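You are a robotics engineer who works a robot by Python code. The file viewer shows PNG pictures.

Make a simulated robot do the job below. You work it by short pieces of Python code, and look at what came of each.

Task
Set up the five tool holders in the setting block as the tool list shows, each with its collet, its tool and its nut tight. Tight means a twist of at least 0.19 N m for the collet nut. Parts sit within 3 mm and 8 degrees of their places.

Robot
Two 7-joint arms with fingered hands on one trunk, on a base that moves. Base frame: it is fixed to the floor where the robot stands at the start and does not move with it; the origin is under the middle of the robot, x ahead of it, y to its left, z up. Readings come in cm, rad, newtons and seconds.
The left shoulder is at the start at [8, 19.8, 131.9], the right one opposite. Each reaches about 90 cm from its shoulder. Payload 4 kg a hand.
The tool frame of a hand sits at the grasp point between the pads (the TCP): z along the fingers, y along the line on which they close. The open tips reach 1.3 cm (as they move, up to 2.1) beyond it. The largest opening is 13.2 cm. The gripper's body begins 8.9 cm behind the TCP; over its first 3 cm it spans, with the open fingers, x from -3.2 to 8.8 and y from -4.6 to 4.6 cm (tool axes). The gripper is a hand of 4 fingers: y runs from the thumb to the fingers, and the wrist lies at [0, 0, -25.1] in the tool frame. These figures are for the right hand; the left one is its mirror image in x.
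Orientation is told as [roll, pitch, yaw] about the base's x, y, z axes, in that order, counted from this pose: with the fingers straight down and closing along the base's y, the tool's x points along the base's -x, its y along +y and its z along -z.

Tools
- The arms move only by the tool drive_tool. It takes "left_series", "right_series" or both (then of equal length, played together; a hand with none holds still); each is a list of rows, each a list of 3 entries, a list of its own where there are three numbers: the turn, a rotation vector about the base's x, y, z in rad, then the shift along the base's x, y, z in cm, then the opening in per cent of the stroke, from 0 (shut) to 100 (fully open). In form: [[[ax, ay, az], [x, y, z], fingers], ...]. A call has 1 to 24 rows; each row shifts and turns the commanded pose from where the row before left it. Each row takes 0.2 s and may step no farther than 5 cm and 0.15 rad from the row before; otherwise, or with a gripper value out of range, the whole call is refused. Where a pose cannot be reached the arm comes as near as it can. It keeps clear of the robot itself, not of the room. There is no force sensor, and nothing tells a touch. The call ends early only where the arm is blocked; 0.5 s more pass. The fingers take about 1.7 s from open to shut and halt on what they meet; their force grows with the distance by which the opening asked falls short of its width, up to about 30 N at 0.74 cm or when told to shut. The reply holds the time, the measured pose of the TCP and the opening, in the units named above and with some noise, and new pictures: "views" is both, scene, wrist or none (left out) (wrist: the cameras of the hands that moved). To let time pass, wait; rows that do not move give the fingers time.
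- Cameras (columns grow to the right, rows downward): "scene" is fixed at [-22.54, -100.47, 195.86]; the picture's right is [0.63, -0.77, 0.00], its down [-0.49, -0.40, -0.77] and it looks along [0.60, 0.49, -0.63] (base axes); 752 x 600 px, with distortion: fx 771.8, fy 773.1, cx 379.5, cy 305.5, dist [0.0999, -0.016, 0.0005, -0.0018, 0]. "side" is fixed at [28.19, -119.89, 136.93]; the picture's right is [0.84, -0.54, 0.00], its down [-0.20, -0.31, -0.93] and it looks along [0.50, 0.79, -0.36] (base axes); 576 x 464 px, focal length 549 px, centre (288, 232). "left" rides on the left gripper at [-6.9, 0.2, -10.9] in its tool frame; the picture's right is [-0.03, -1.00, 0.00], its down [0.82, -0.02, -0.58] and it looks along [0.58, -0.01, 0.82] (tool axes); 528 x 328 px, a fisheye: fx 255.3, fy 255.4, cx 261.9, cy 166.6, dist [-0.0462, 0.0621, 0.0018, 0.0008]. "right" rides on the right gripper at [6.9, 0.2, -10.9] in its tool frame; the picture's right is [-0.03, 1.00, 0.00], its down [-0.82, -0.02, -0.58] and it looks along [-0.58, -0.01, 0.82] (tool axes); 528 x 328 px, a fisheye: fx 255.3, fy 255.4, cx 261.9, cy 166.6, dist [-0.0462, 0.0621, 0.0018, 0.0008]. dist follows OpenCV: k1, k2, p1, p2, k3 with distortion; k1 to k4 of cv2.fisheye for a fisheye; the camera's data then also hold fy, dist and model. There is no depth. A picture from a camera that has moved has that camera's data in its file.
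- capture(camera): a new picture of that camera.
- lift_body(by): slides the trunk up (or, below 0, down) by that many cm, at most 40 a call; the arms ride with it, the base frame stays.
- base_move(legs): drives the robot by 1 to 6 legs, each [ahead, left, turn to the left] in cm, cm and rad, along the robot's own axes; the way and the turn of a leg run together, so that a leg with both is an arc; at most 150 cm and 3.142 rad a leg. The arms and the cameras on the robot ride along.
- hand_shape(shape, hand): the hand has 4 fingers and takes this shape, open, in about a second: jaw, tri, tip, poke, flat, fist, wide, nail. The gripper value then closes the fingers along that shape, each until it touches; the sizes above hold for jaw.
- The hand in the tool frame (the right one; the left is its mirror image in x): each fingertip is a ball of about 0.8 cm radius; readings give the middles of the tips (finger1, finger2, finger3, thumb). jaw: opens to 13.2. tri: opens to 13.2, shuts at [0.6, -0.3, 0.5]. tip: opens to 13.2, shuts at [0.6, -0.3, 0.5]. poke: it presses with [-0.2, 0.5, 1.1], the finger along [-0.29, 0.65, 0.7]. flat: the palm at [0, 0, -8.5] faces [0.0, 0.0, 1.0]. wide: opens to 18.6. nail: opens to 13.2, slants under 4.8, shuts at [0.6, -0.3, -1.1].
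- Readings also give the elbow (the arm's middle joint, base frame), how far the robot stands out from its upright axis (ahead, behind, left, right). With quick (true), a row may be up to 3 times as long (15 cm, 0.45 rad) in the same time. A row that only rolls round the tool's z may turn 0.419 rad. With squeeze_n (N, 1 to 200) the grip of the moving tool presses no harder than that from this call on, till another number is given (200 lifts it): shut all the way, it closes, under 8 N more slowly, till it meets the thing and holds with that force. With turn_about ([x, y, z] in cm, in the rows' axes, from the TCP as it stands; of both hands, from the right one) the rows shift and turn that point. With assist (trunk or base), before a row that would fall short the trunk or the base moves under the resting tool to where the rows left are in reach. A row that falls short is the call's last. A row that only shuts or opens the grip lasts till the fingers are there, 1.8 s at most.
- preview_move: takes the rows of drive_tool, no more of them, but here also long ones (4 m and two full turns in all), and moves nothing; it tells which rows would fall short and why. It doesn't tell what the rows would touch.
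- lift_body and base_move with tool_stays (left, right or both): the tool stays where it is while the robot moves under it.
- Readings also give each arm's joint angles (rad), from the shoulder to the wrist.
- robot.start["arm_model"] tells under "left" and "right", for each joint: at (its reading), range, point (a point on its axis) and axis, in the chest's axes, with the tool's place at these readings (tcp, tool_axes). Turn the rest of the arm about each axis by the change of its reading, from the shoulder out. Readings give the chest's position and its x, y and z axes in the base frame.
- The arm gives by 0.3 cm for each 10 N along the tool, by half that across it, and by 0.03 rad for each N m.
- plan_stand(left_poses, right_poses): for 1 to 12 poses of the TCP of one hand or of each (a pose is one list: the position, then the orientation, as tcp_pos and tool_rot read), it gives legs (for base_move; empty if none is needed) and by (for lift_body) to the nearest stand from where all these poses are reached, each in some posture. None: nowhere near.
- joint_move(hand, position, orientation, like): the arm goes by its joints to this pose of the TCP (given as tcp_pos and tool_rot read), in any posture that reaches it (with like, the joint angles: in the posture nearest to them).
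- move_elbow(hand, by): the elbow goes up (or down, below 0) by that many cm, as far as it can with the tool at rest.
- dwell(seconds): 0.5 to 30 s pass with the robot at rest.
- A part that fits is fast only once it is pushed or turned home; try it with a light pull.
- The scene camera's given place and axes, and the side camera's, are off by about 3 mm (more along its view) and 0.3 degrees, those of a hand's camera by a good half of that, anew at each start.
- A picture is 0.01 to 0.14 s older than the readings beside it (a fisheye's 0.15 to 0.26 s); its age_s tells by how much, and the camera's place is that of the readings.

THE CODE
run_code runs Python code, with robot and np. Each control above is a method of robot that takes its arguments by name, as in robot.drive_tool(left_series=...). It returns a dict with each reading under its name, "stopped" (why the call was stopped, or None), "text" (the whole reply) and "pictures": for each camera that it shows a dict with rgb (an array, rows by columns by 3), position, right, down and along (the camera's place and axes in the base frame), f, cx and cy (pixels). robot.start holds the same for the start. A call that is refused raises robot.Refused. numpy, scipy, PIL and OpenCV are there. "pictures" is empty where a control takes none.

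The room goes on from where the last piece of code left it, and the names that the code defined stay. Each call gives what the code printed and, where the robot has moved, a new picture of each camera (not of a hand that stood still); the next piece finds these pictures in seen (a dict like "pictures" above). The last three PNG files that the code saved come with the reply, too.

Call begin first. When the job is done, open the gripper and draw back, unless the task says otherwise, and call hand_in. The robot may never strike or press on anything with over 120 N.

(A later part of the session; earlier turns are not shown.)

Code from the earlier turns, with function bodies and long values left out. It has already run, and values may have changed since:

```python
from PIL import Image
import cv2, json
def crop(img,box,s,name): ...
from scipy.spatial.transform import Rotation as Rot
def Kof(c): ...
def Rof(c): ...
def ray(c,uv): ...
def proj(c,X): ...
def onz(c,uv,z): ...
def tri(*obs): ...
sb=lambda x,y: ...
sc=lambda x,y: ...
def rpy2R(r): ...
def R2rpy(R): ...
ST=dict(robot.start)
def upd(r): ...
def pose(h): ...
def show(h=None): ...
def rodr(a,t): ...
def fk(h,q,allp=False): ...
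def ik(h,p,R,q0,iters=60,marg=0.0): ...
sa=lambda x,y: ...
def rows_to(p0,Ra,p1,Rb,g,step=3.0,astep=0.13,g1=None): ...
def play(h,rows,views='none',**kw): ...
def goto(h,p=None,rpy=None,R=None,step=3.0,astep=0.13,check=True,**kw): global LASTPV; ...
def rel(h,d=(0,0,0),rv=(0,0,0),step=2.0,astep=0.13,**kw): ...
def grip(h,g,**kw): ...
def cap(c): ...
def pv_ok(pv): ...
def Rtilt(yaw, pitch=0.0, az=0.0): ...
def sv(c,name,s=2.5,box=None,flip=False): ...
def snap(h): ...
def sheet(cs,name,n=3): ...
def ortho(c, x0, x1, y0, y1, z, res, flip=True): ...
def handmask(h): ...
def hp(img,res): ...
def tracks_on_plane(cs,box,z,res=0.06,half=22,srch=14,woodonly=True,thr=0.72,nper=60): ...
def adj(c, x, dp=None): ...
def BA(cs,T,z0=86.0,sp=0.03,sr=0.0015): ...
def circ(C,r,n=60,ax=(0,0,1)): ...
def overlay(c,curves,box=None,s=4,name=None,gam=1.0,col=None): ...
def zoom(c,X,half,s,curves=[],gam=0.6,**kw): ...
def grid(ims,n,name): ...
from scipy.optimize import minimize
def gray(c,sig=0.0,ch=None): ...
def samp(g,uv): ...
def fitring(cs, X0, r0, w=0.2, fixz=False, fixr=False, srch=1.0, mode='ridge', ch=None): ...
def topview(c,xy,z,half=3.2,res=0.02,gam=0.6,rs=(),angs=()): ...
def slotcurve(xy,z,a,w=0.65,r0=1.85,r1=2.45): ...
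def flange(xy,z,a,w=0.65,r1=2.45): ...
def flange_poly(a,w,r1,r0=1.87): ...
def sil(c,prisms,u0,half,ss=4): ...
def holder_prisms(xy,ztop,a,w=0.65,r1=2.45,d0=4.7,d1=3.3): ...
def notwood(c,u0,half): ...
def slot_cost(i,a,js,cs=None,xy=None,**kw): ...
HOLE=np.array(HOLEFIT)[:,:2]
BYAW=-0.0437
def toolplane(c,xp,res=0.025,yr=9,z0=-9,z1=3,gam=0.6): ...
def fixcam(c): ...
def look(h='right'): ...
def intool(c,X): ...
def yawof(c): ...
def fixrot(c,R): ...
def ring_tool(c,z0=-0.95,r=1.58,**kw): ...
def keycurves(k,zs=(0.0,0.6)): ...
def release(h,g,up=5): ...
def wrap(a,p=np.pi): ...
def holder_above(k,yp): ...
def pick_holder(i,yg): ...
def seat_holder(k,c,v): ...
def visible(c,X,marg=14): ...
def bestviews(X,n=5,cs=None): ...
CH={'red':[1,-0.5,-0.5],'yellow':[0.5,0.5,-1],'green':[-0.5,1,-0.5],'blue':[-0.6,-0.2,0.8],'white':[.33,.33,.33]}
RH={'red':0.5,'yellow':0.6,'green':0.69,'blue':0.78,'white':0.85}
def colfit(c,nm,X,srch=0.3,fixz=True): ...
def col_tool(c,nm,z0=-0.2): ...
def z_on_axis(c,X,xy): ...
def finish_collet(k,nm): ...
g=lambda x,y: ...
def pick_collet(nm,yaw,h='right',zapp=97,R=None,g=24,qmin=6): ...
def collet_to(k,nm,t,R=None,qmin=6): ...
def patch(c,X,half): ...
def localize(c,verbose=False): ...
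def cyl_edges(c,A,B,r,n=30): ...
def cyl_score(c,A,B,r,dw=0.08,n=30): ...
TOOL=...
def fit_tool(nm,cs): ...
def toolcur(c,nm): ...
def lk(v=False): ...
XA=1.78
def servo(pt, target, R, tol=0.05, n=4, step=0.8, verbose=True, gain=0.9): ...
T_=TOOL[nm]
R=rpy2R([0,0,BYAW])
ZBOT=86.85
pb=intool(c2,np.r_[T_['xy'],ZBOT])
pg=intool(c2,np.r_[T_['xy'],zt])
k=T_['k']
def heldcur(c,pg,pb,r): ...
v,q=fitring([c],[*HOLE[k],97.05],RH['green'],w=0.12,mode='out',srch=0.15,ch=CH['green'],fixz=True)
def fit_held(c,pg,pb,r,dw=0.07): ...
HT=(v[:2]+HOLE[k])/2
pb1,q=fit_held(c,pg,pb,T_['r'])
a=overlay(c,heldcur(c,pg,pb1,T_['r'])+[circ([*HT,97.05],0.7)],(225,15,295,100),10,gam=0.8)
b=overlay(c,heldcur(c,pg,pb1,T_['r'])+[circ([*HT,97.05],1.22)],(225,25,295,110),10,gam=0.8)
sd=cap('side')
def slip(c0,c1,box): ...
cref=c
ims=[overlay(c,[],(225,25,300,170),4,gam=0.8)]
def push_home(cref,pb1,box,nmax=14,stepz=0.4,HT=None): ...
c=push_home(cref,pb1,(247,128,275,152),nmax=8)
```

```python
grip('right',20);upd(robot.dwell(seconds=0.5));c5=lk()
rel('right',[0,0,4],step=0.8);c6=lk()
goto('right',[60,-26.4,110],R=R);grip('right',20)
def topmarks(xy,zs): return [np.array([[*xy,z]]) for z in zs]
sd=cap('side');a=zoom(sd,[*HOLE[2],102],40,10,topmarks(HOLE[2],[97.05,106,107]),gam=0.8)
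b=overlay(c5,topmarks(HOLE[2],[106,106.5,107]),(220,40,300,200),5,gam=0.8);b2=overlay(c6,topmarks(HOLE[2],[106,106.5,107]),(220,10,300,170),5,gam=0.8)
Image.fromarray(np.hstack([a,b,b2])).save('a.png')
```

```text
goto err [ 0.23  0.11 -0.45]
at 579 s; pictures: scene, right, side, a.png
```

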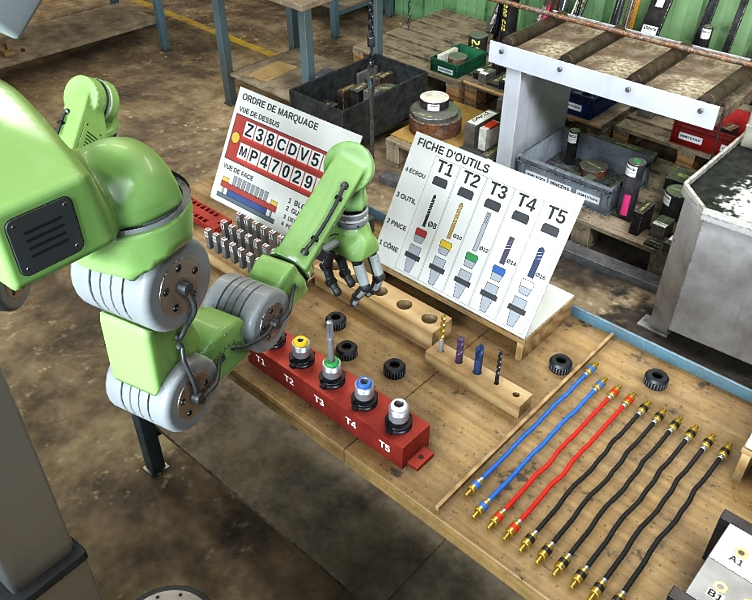

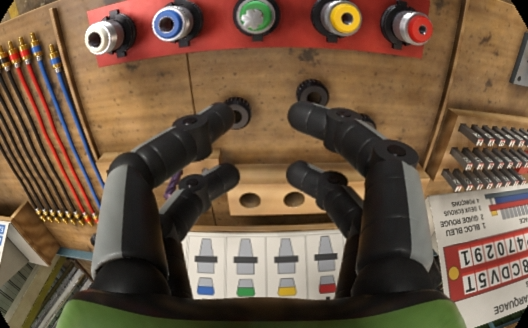

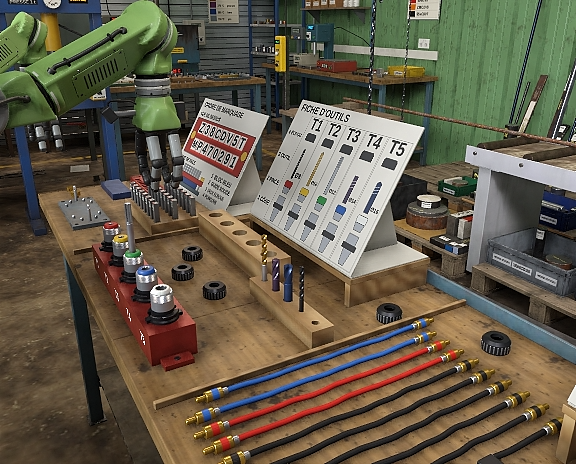

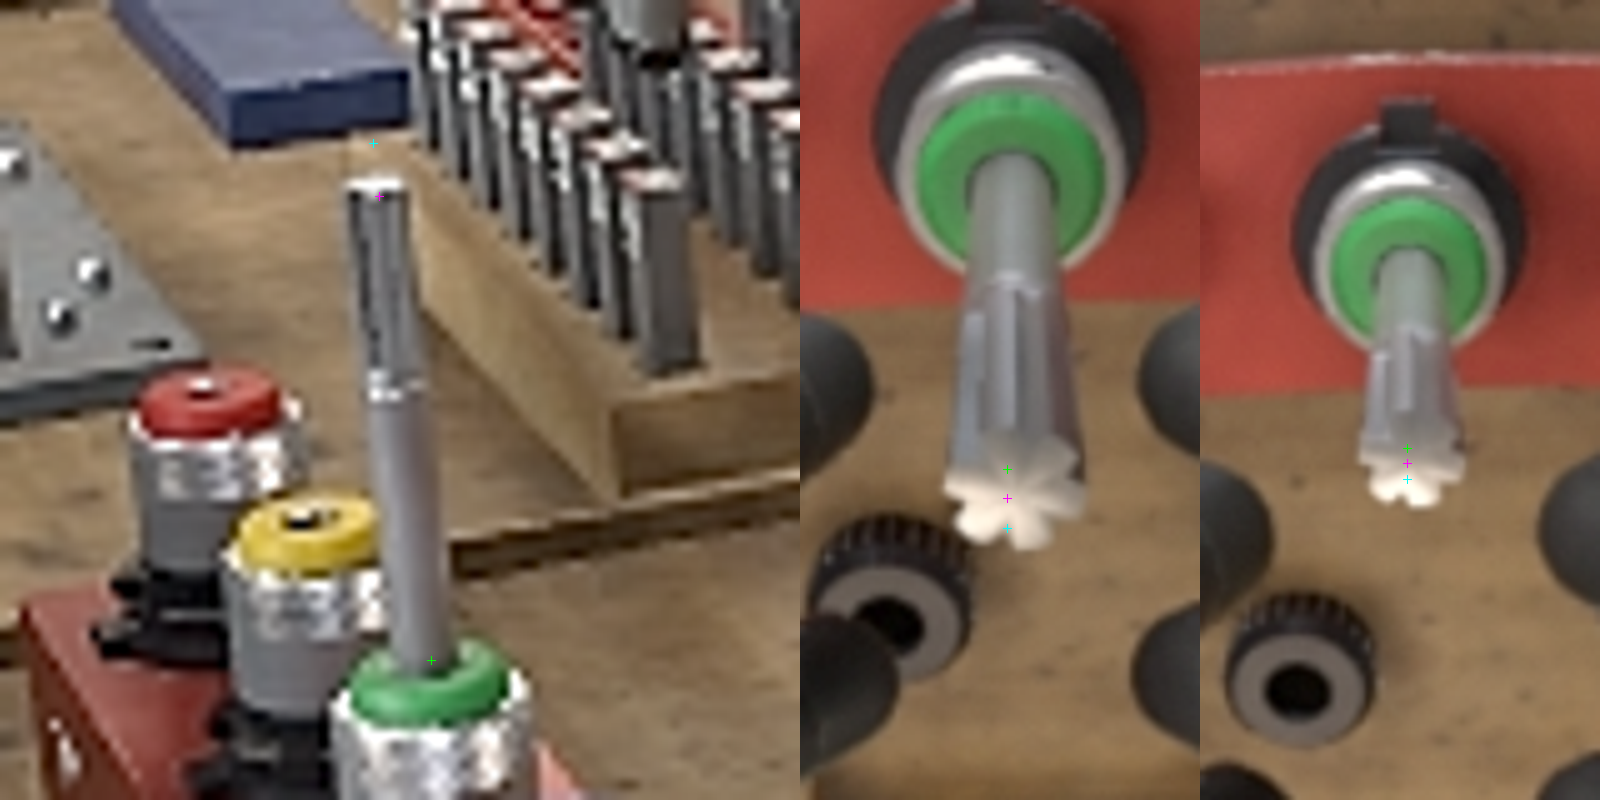

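```python
STAND={2:106.6}
def armpts(h='right',q=None):
    p,R_,pts,_=fk(h,ST[h+'_joint angles'] if q is None else q,True);A_=np.array(ST['chest axes']).T
    return pts@A_.T+ST['chest position']
def clear(h='right',q=None):
    p=armpts(h,q);out=[]
    for a_,b_,r_ in [(p[2],p[3],7.0),(p[3],p[4],6.0),(p[4],p[5],5.0)]:
        Pp=a_+np.outer(np.linspace(0,1,30),b_-a_);m=99
        for k_ in range(5):
            top=STAND.get(k_,97.2);d=np.hypot(np.linalg.norm(Pp[:,:2]-HOLE[k_],axis=1),np.maximum(Pp[:,2]-top,0));m=min(m,d.min()-r_)
        out.append(round(m,1))
    return out
def pick_tool(nm,yaw=BYAW,below=1.7,g=None,sq=10):
    T_=TOOL[nm];R=rpy2R([0,0,yaw]);zt=T_['top']-below;pt=np.array([XA,0,0.5])
    goto('right',np.r_[T_['xy'],103.5]-R@pt,R=R);grip('right',g or round((2*T_['r']+1.1)/0.132))
    c=servo(pt,np.r_[T_['xy'],T_['top']+1.6],R,tol=0.1,n=3)
    f=lambda v:-cyl_score(c,[v[0],v[1],90],[v[0],v[1],T_['top']-1.5],T_['r'])
    print('tool still there?',-f(T_['xy']),-f(T_['xy']+[0,0.5]),-f(T_['xy']-[0,0.5]));assert -f(T_['xy'])>1.3*max(-f(T_['xy']+[0,0.5]),-f(T_['xy']-[0,0.5]))
    c1=servo(pt,np.r_[T_['xy'],zt],R,tol=0.07,n=4);print('clear',clear())
    grip('right',0,squeeze_n=sq)
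    c2=lk();pb=intool(c2,np.r_[T_['xy'],ZBOT]);pg=intool(c2,np.r_[T_['xy'],zt]);print(ST['right_grip_width'],ST['right_fingertips'],pg,pb)
    rel('right',[0,0,1.5],step=0.3);rel('right',[0,0,4],step=0.5)
    c4=lk();print(ST['right_grip_width'],ST['right_fingertips'])
    ims=[overlay(k_,cur,(210,30,320,180),4,gam=0.8,col=(0,255,0)) for k_,cur in [(c1,[]),(c2,[]),(c4,heldcur(c4,pg,pb,T_['r']))]]
    G0=c4['tcp']+c4['Rt']@pg;B0=c4['tcp']+c4['Rt']@pb
    ims.append(zoom(cap('side'),(G0+B0)/2,50,6,[G0[None],B0[None]],gam=0.8));Image.fromarray(np.hstack(ims)).save('a.png')
    return pg,pb,R
goto('right',[66,-40,109],R=R)
r=upd(robot.base_move(legs=[[8,-4,0]],tool_stays='right'));print(clear())
nm='black';pg,pb,R=pick_tool(nm)
```

```text
[np.float64(21.5), np.float64(18.4), np.float64(19.4)]
 servo e [-0.07  0.07 -4.02] rv [ 2.35  1.99 -4.26] n 42
 servo e [-0.02  0.13  0.38] rv [ 0.38 -3.24  1.26] n 44
 servo e [-0.07 -0.03 -0.28] rv [ 1.29 -2.61  1.18] n 45
tool still there? 33.307877 5.2610655 6.744404
 servo e [-0.08 -0.02 -3.56] rv [ 0.76 -2.72  1.39] n 46
 servo e [ 0.01 -0.04 -0.14] rv [-4.22  1.81  1.35] n 36
clear [np.float64(17.5), np.float64(17.2), np.float64(18.2)]
0.01 [[1.85, 1.12, 0.62], [-1.78, 0.46, 0.39], [-1.77, -0.54, 0.36], [1.75, -0.68, 0.44]] [ 1.77 -0.04  0.63] [ 1.78 -0.07  9.98]
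0.01 [[1.85, 1.12, 0.62], [-1.78, 0.46, 0.39], [-1.77, -0.54, 0.36], [1.75, -0.68, 0.44]]
at 599 s; pictures: scene, right, left, side, a.png
```

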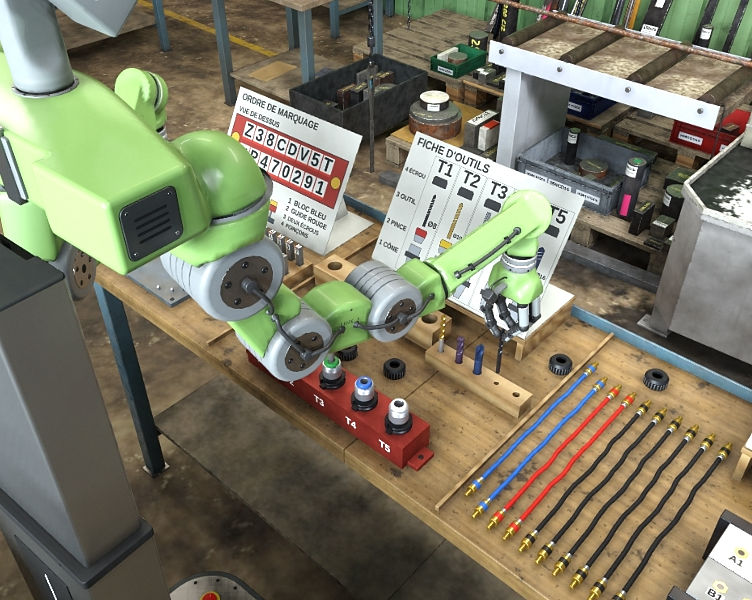

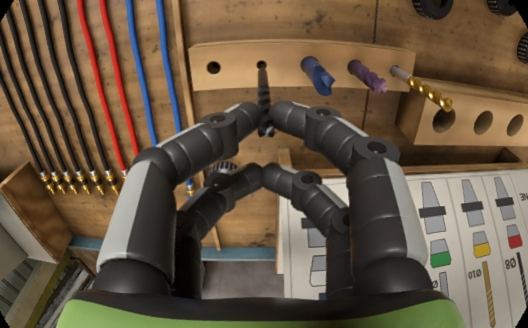

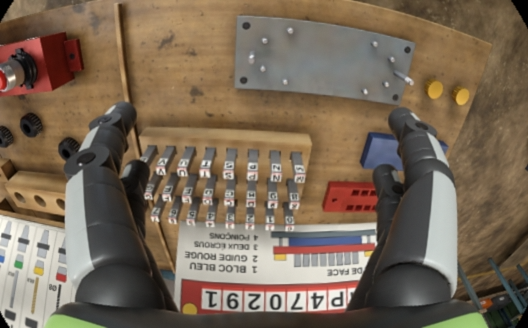

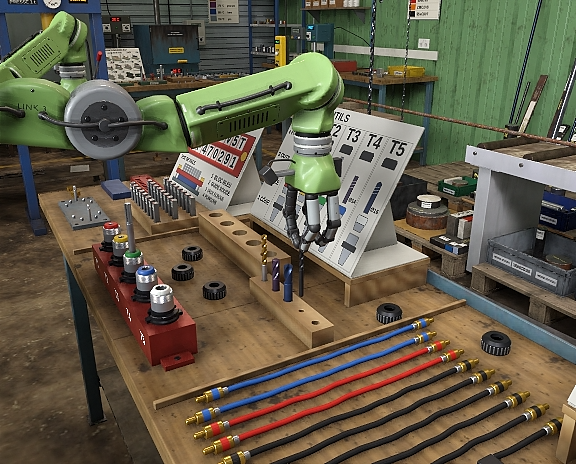

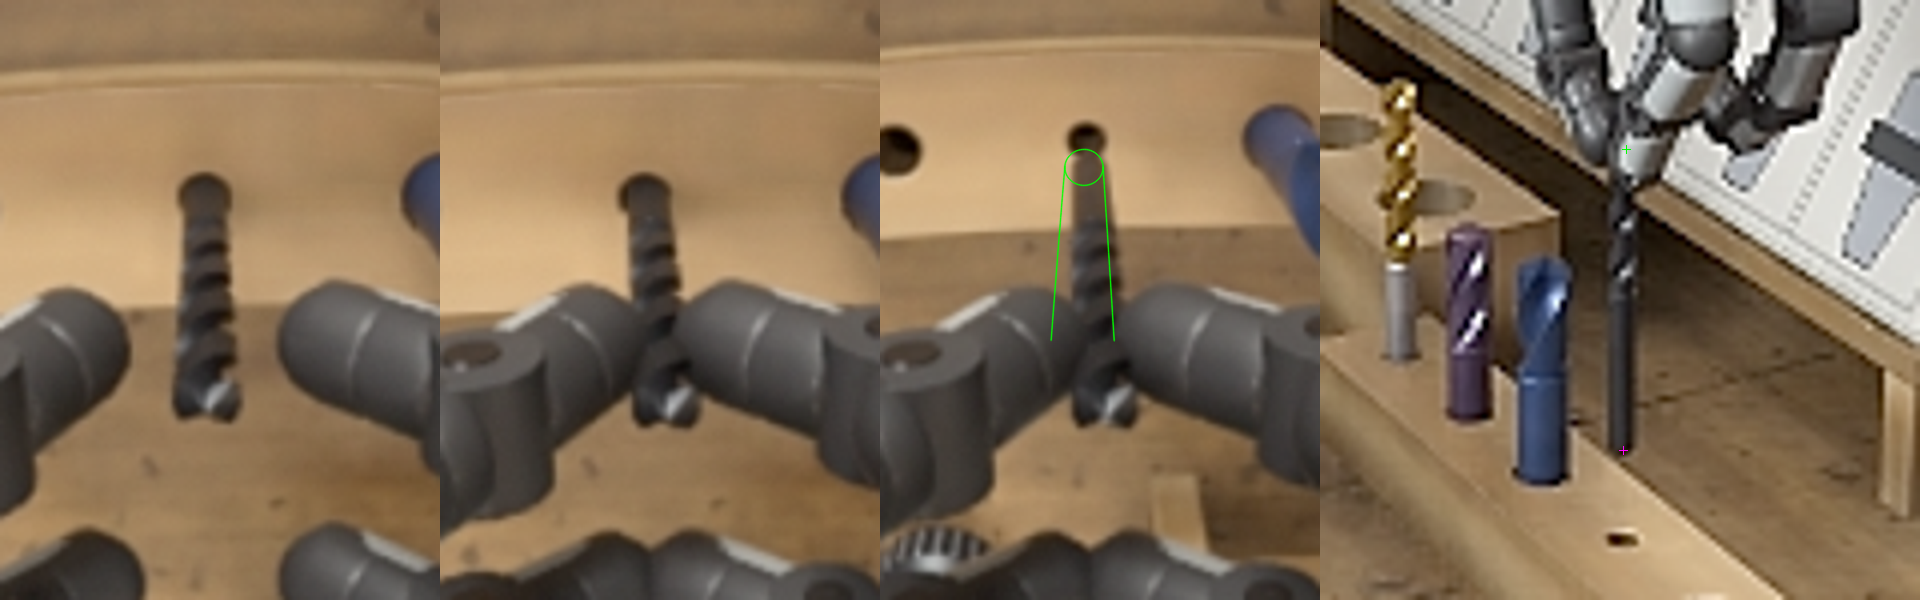

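```python
def fit_axis(c,pg,pb,r):
    W=lambda p:c['tcp']+c['Rt']@p
    def f(v):
        A_=W([pb[0],v[0],pb[2]]);B_=W([pg[0],v[1],pg[2]]);return -cyl_score(c,A_+0.03*(B_-A_),A_+0.75*(B_-A_),r,0.06,40)
    st=np.arange(-0.4,0.41,0.05);tp=np.array(ST['right_fingertips']);yg_=(tp[0,1]+tp[3,1])/2
    b=np.array(min(([pb[1]+a,yg_+b_] for a in st for b_ in st[6:-6]),key=f))
    o=minimize(f,b,method='Nelder-Mead',options=dict(initial_simplex=np.r_[[b],b+0.03*np.eye(2)],xatol=2e-3,fatol=1e-3))
    return np.array([pg[0],o.x[1],pg[2]]),np.array([pb[0],o.x[0],pb[2]])
def Ralign(pg,pb,R):
    # hand orientation that makes the held tool vertical
    a=R@(pb-pg);a/=np.linalg.norm(a);return Rot.from_rotvec(np.cross(a,[0,0,-1])).as_matrix()@R
def base_to(x,y,stays='right'):
    bx,by,bh=ST['robot x, y, heading'];d=np.array([x-bx,y-by]);ch,sh=np.cos(bh),np.sin(bh)
    leg=[ch*d[0]+sh*d[1],-sh*d[0]+ch*d[1],0]
    r=upd(robot.base_move(legs=[leg],**({'tool_stays':stays} if stays else {})));print('base',ST['robot x, y, heading'],'chest',ST['chest position'],clear())
def tool_over(nm,pg,pb,R):
    T_=TOOL[nm];k=T_['k'];col=T_['col']
    c=servo(pb,np.r_[HOLE[k]+[2.5,0],98.0],R,tol=0.3,n=2,step=1.2)
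    v,q=fitring([c],[*HOLE[k],97.05],RH[col],w=0.12,mode='out',srch=0.15,ch=CH[col],fixz=True);print('collet',v,q,HOLE[k]);HT=(v[:2]+HOLE[k])/2
    pg,pb=fit_axis(c,pg,pb,T_['r']);pbA,q=fit_held(c,pg,pb,T_['r']);print(pg,pb,pbA,q)
    a0=overlay(c,heldcur(c,pg,pbA,T_['r']),(225,15,295,140),7,gam=0.7)
    R=Ralign(pg,pbA,R);print('R',R2rpy(R)*1000)
    c=servo(pbA,np.r_[HT+[0.9+T_['r'],0],97.6],R,tol=0.2,n=2)
    pb1,q=fit_held(c,pg,pbA,T_['r']);print(pb1,q)
    a=overlay(c,heldcur(c,pg,pb1,T_['r'])+[circ([*HT,97.05],RH[col])],(225,15,295,140),7,gam=0.7)
    pb1=(pb1+pbA)/2
    c=servo(pb1,np.r_[HT,97.45],R,tol=0.045,n=6)
    b=overlay(c,heldcur(c,pg,pb1,T_['r'])+[circ([*HT,97.05],1.22)],(225,15,295,140),7,gam=0.7)
    Image.fromarray(np.hstack([a0,a,b])).save('a.png')
    sd=cap('side');zoom(sd,[*HT,98],25,12,[np.array([[*HT,97.05]])],name='b.png',gam=0.8);print('clear',clear())
    return pg,pb1,R,c
goto('right',[68,-48,103],R=R,step=1.5);goto('right',[67,-35,108],R=R,step=1.5)
base_to(8,3)
goto('right',[64,-10,108.3],R=R,step=1.5)
pg,pb1,R,cref=tool_over(nm,pg,pb,R)
```

```text
base [8.13, 3.37, -0.002] chest [8.34, 3.2, 142.82] [np.float64(18.3), np.float64(14.7), np.float64(15.7)]
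 servo e [-5.26  0.18 -0.24] rv [-4.07 -0.77  3.03] n 63
 servo e [-0.   -0.01 -0.03] rv [ 1.19 -3.2   1.74] n 28
collet [54.4  -9.63 97.05  0.49] 23.755884170532227 [54.41 -9.6 ]
[1.77 0.18 0.63] [1.78 0.11 9.98] [1.61 0.13 9.98] 20.725982666015625
R [  5.99  17.37 -43.65]
 servo e [-1.41 -0.17 -0.42] rv [ 8.33 13.76  2.09] n 27
 servo e [-0.1   0.04  0.07] rv [ 3.23  6.78 -5.84] n 22
[1.65 0.13 9.98] 17.80693817138672
 servo e [-1.37  0.05 -0.09] rv [ 3.31  6.64 -5.75] n 22
 servo e [ 0.02  0.01 -0.06] rv [ 2.07 -5.68  2.14] n 14
clear [np.float64(25.6), np.float64(20.7), np.float64(21.4)]
at 619 s; pictures: scene, right, left, side, a.png, b.png
```

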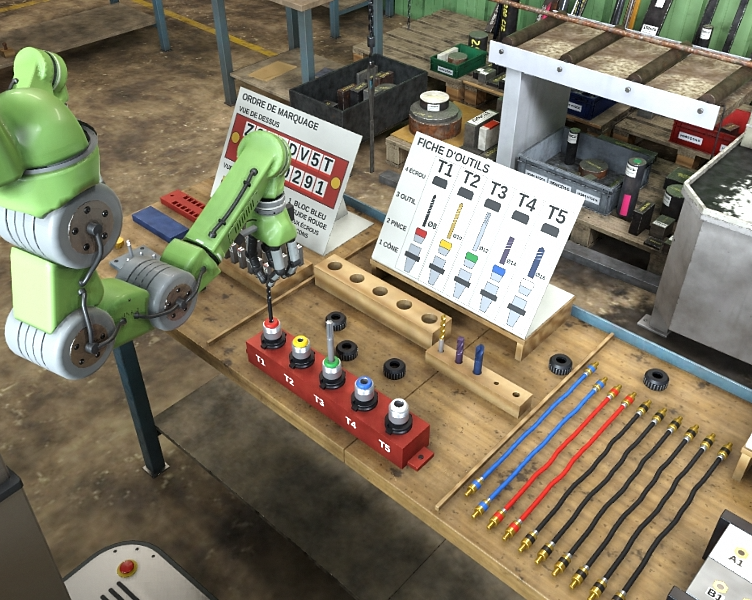

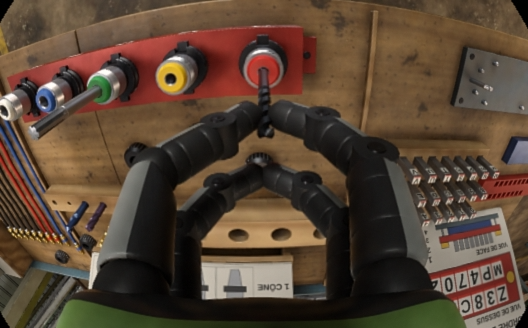

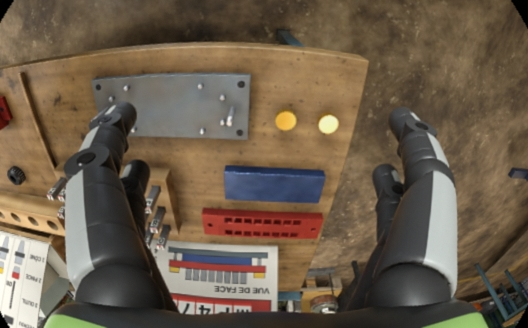

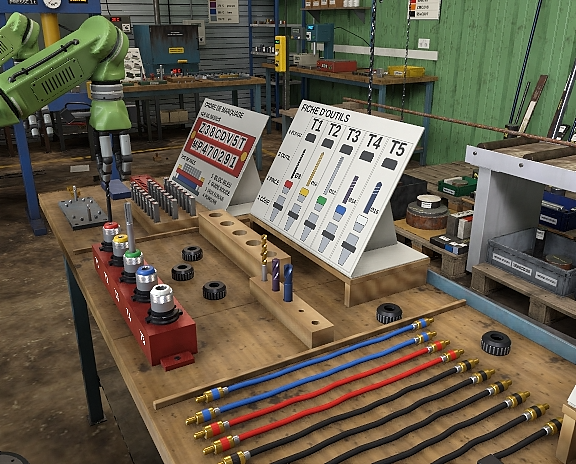

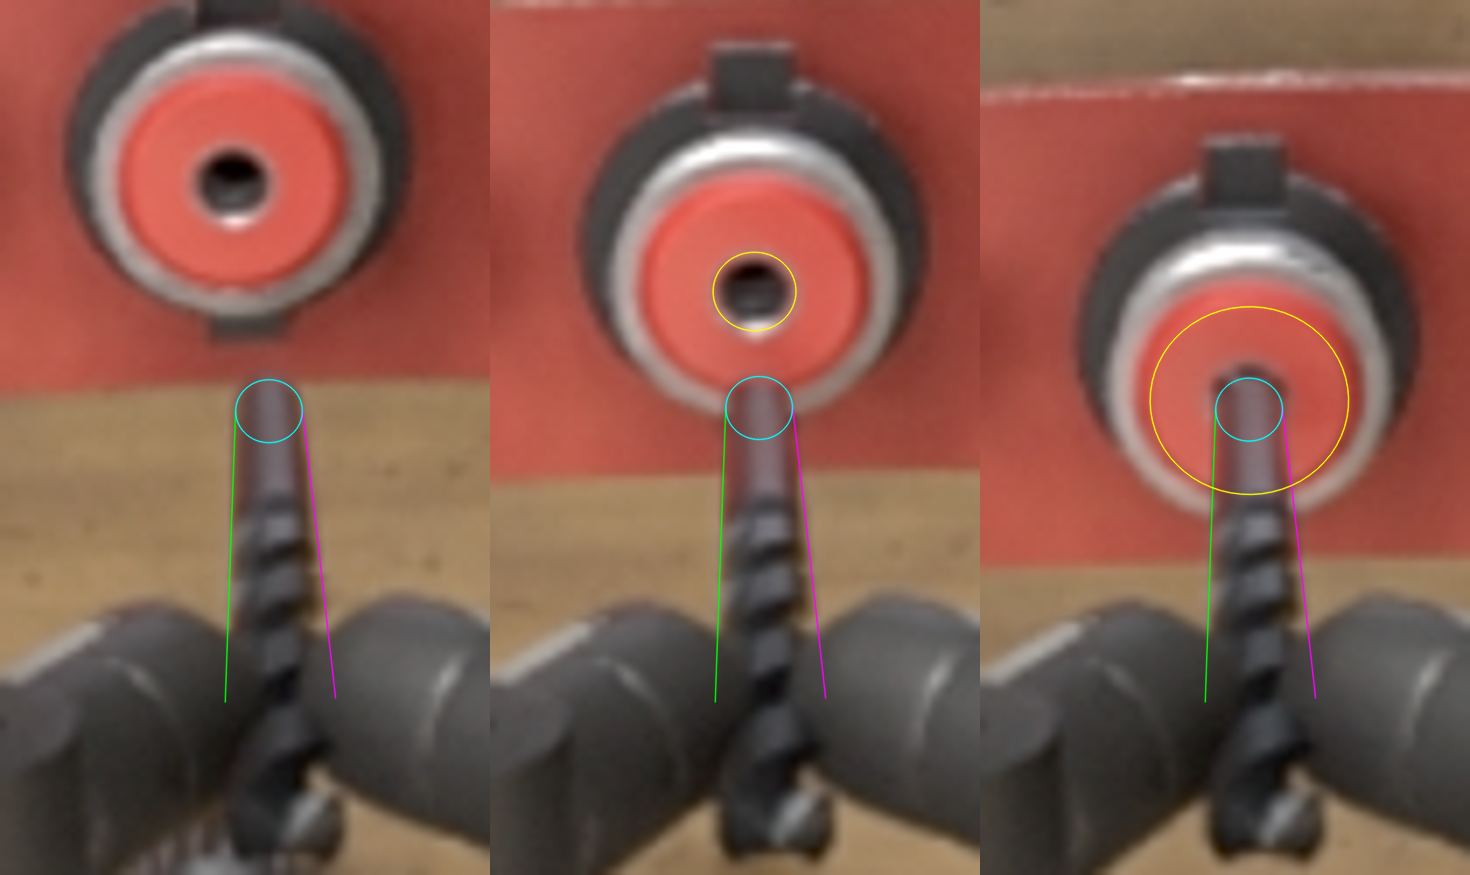

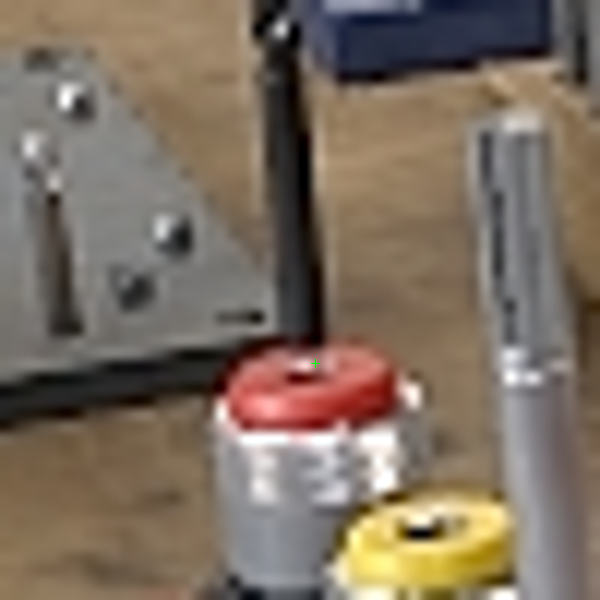

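```python
def insert_tool(nm,cref,pb1,box=(250,118,280,140),d0=(0,0)):
    c=cref;ims=[overlay(c,[],(225,25,300,170),4,gam=0.7)];zc=(c['tcp']+c['Rt']@pb1)[2]
    for n,dz in enumerate((0.5,0.5,0.7,0.8,0.7)):
        rel('right',[*(d0 if n==0 else (0,0)),-dz],step=0.2);zc-=dz;c=lk();X=c['tcp']+c['Rt']@pb1
        sl=slip(cref,c,box);print(X,'lag',round(X[2]-zc,2),sl,ST['right_fingertips'][0],ST['right_fingertips'][3]);ims.append(overlay(c,[],(225,25,300,170),4,gam=0.7))
        if abs(sl[1])>=2 or X[2]-zc>0.35: grid(ims,6,'a.png');return False
    grid(ims,6,'a.png');c=push_home(cref,pb1,box,nmax=5,stepz=0.3);return True
ok=insert_tool(nm,cref,pb1,d0=(0.04,0));print(ok)
```

```text
[54.33 -9.66 97.05] lag 0.04 (0, 0, 1.0) [1.78, 1.15, 0.51] [1.75, -0.68, 0.44]
[54.37 -9.67 96.56] lag 0.05 (0, 0, 1.0) [1.78, 1.15, 0.51] [1.75, -0.68, 0.44]
[54.28 -9.58 95.81] lag -0.0 (0, 0, 0.99) [1.78, 1.15, 0.51] [1.75, -0.68, 0.44]
[54.32 -9.65 95.04] lag 0.03 (0, 0, 0.99) [1.78, 1.15, 0.51] [1.75, -0.68, 0.44]
[54.37 -9.61 94.37] lag 0.06 (0, 0, 0.99) [1.78, 1.15, 0.51] [1.75, -0.68, 0.44]
[54.29 -9.61 94.  ] lag -0.05 (0, 0, 0.99) [1.78, 1.15, 0.51] [1.75, -0.68, 0.44]
[54.3  -9.63 93.71] lag -0.04 (0, 0, 0.99) [1.78, 1.15, 0.51] [1.75, -0.68, 0.44]
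[54.26 -9.55 93.61] lag 0.16 (0, 1, 0.97) [1.78, 1.15, 0.51] [1.75, -0.68, 0.44]
[54.28 -9.52 93.53] lag 0.38 (1, 2, 0.91) [1.78, 1.15, 0.51] [1.75, -0.68, 0.44]
True
at 632 s; pictures: scene, right, side, a.png
```

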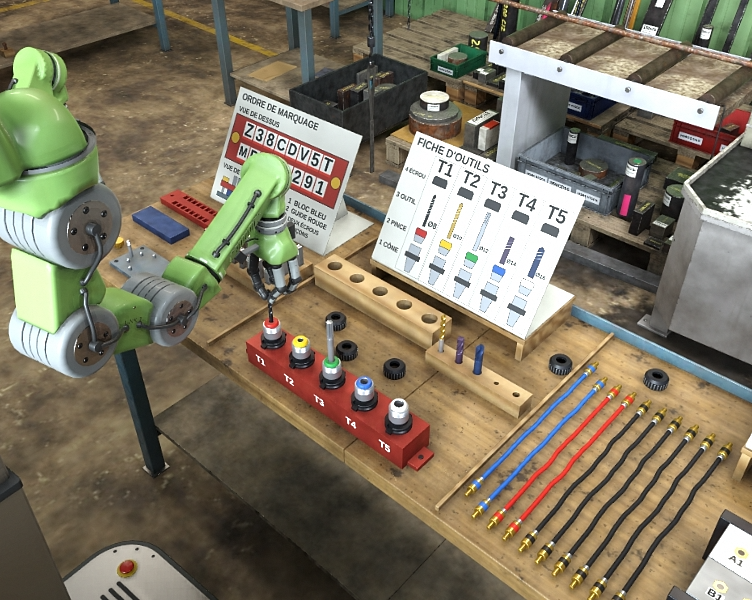

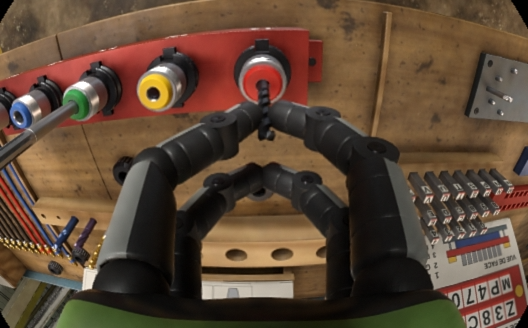

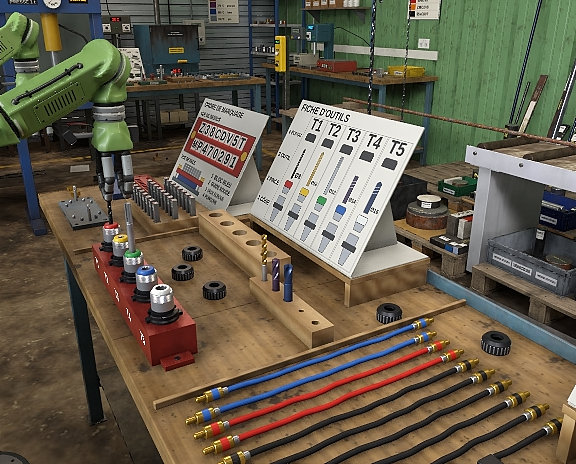

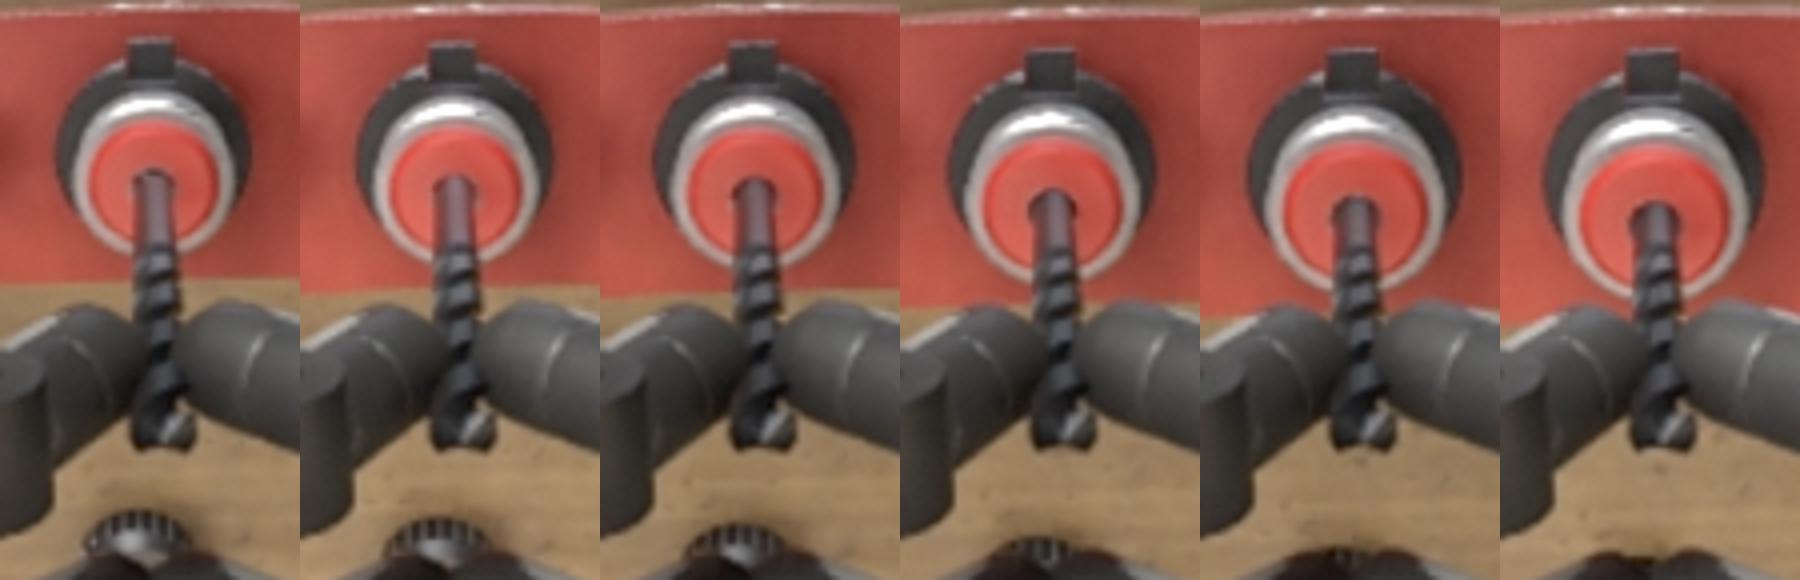

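```python
def let_go(nm):
    T_=TOOL[nm];grip('right',round((2*T_['r']+1.2)/0.132));upd(robot.dwell(seconds=0.5))
    rel('right',[0,0,4],step=0.8);c=lk();STAND[T_['k']]=T_['top']+7.0
    a=overlay(c,topmarks(HOLE[T_['k']],[T_['top']+6.8]),(220,10,300,170),4,gam=0.7)
    p=pose('right')[0];goto('right',[p[0],p[1],max(p[2],108.8)],rpy=[0,0,BYAW]);goto('right',[66,p[1],108.8])
    b=zoom(cap('side'),[*HOLE[T_['k']],101],40,8,topmarks(HOLE[T_['k']],[97.05,T_['top']+6.8]),gam=0.8);Image.fromarray(np.hstack([a,b])).save('c.png')
let_go(nm)
goto('right',[68,-25,108.5]);base_to(15,-10)
nm='gold';pg,pb,R=pick_tool(nm)
```

```text
goto err [ 0.1  -0.25 -0.15]
base [15.17, -10.34, 0.002] chest [15.5, -10.31, 142.94] [np.float64(14.9), np.float64(12.1), np.float64(13.1)]
 servo e [ 0.01  0.01 -2.9 ] rv [-1.49  0.79  2.94] n 60
 servo e [0.03 0.03 0.01] rv [-1.41  0.54  2.68] n 60
tool still there? 19.468876 6.4873695 6.5447254
 servo e [ 0.02  0.02 -3.28] rv [-0.92  0.21  2.71] n 62
 servo e [ 0.02 -0.   -0.02] rv [-0.29 -0.28 -5.62] n 57
clear [np.float64(9.5), np.float64(8.5), np.float64(9.7)]
0.36 [[1.8, 0.97, 0.48], [-1.77, 0.47, 0.39], [-1.81, -0.62, 0.37], [1.79, -1.11, 0.48]] [ 1.73 -0.06  0.59] [ 1.74 -0.06 11.04]
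0.36 [[1.8, 0.97, 0.48], [-1.77, 0.47, 0.39], [-1.81, -0.62, 0.37], [1.79, -1.11, 0.48]]
at 658 s; pictures: scene, right, left, side, c.png, a.png
```

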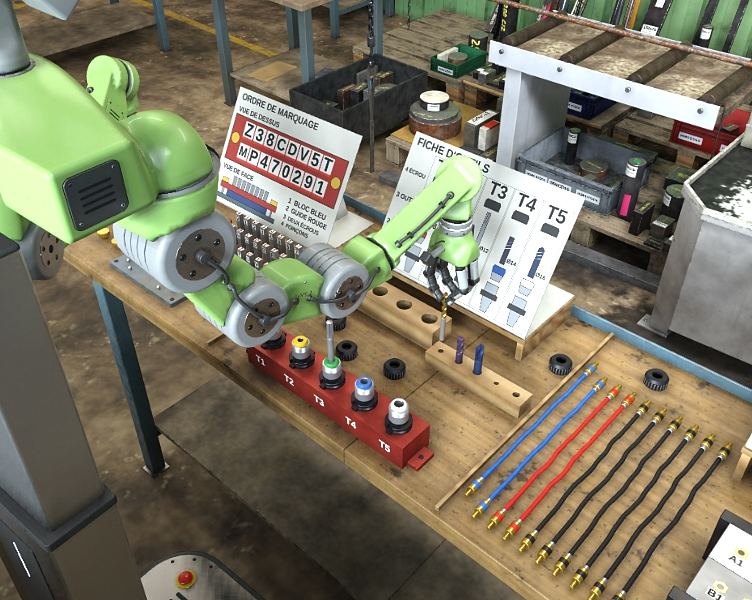

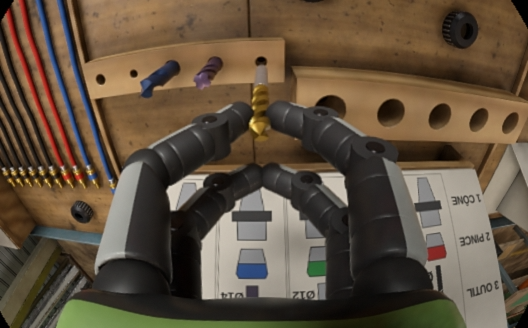

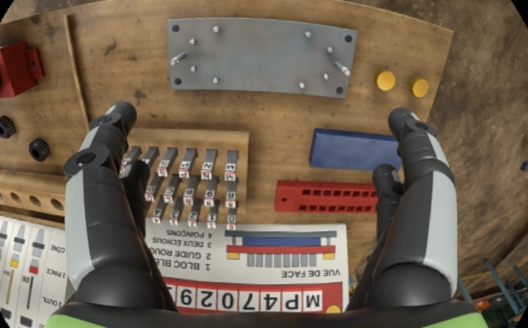

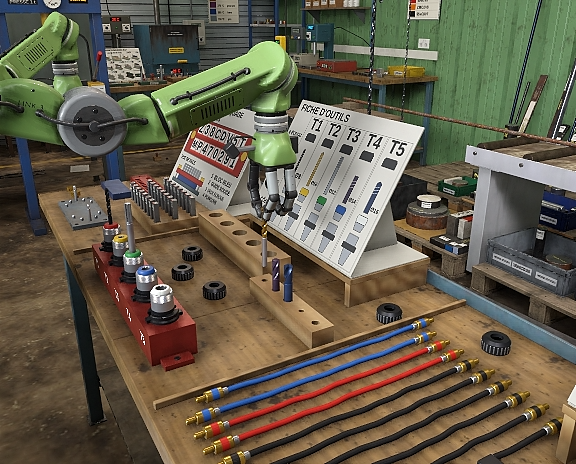

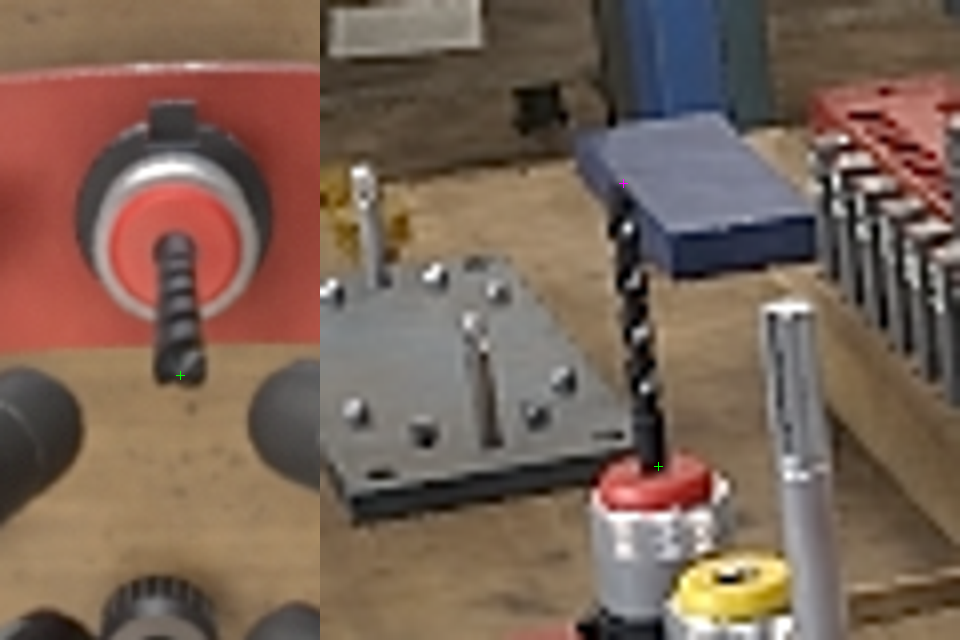

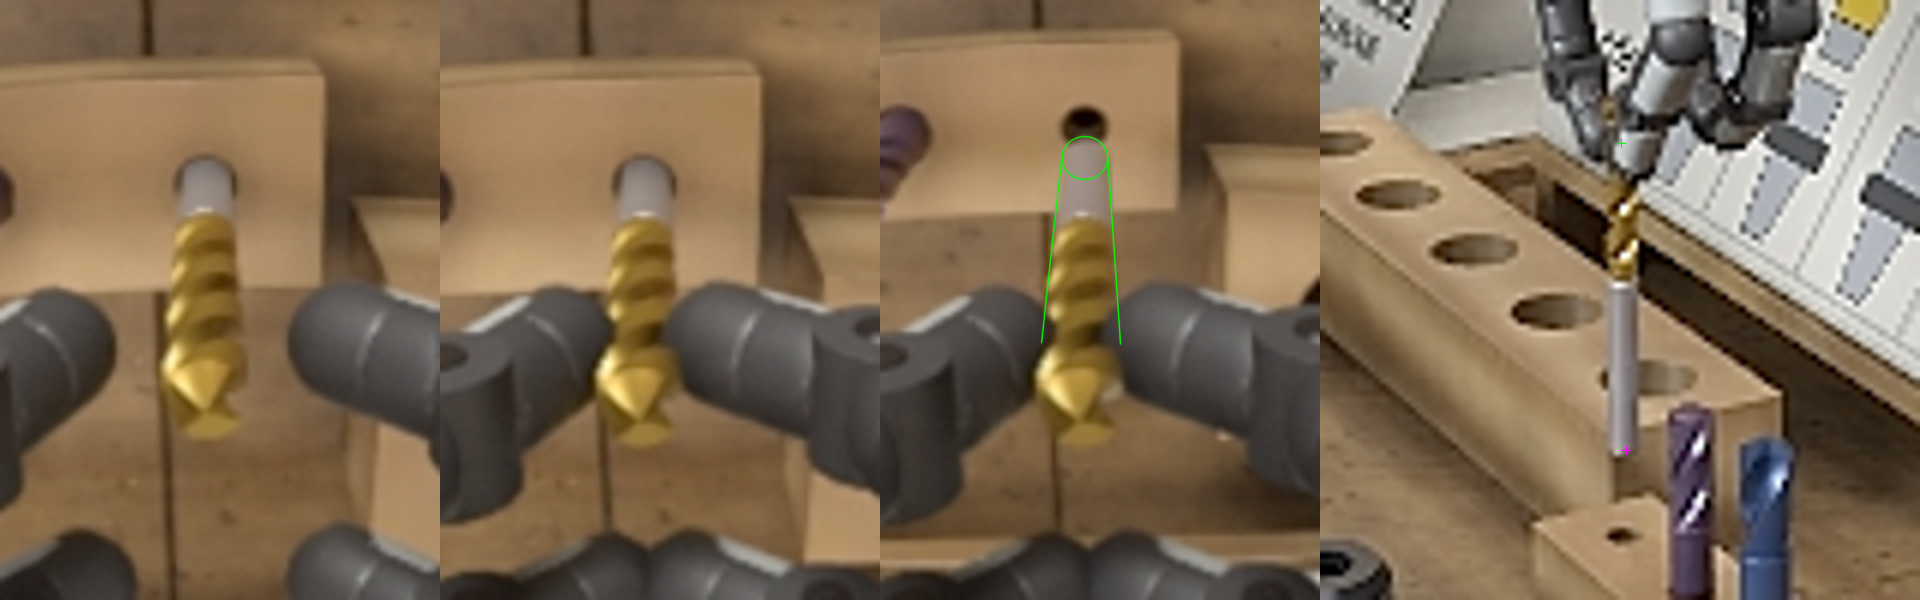

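```python
goto('right',[70,-30,105],R=R,step=1.5);goto('right',[67,-22,109.4],R=R,step=1.5)
base_to(7,-3)
goto('right',[64,-18.1,109.4],R=R,step=1.5)
pg,pb1,R,cref=tool_over(nm,pg,pb,R)
```

```text
base [7.06, -2.67, 0.005] chest [7.45, -2.72, 143.31] [np.float64(19.8), np.float64(16.1), np.float64(17.1)]
 servo e [-5.72 -0.04 -0.61] rv [-1.27  1.5   5.2 ] n 82
 servo e [-0.    0.07 -0.06] rv [ 4.88 -3.23 -4.06] n 41
collet [ 54.04 -17.99  97.05   0.6 ] 26.19719123840332 [ 54.05 -18.03]
[ 1.73 -0.05  0.59] [ 1.74  0.03 11.04] [ 1.73  0.04 11.04] 23.701122283935547
R [ -8.1    0.58 -43.7 ]
 servo e [-1.13 -0.02 -0.47] rv [-3.26 -2.6  -4.07] n 40
 servo e [ 0.05 -0.01  0.13] rv [-3.68 -1.97 -4.53] n 33
[ 1.64  0.06 11.04] 18.753681182861328
 servo e [-1.37 -0.04 -0.13] rv [-2.91 -2.48 -3.7 ] n 34
 servo e [-0.02 -0.05 -0.08] rv [-1.64 -1.67  4.15] n 17
 servo e [0.05 0.09 0.31] rv [ 4.83  2.63 -3.59] n 15
 servo e [-0.04 -0.07  0.09] rv [-7.58  2.57  4.11] n 18
 servo e [-0.07  0.09 -0.06] rv [ 6.33  0.26 -4.94] n 16
 servo e [ 0.03 -0.09  0.05] rv [-6.19  0.54  4.43] n 18
clear [np.float64(26.0), np.float64(20.0), np.float64(20.0)]
at 678 s; pictures: scene, right, left, side, a.png, b.png
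```

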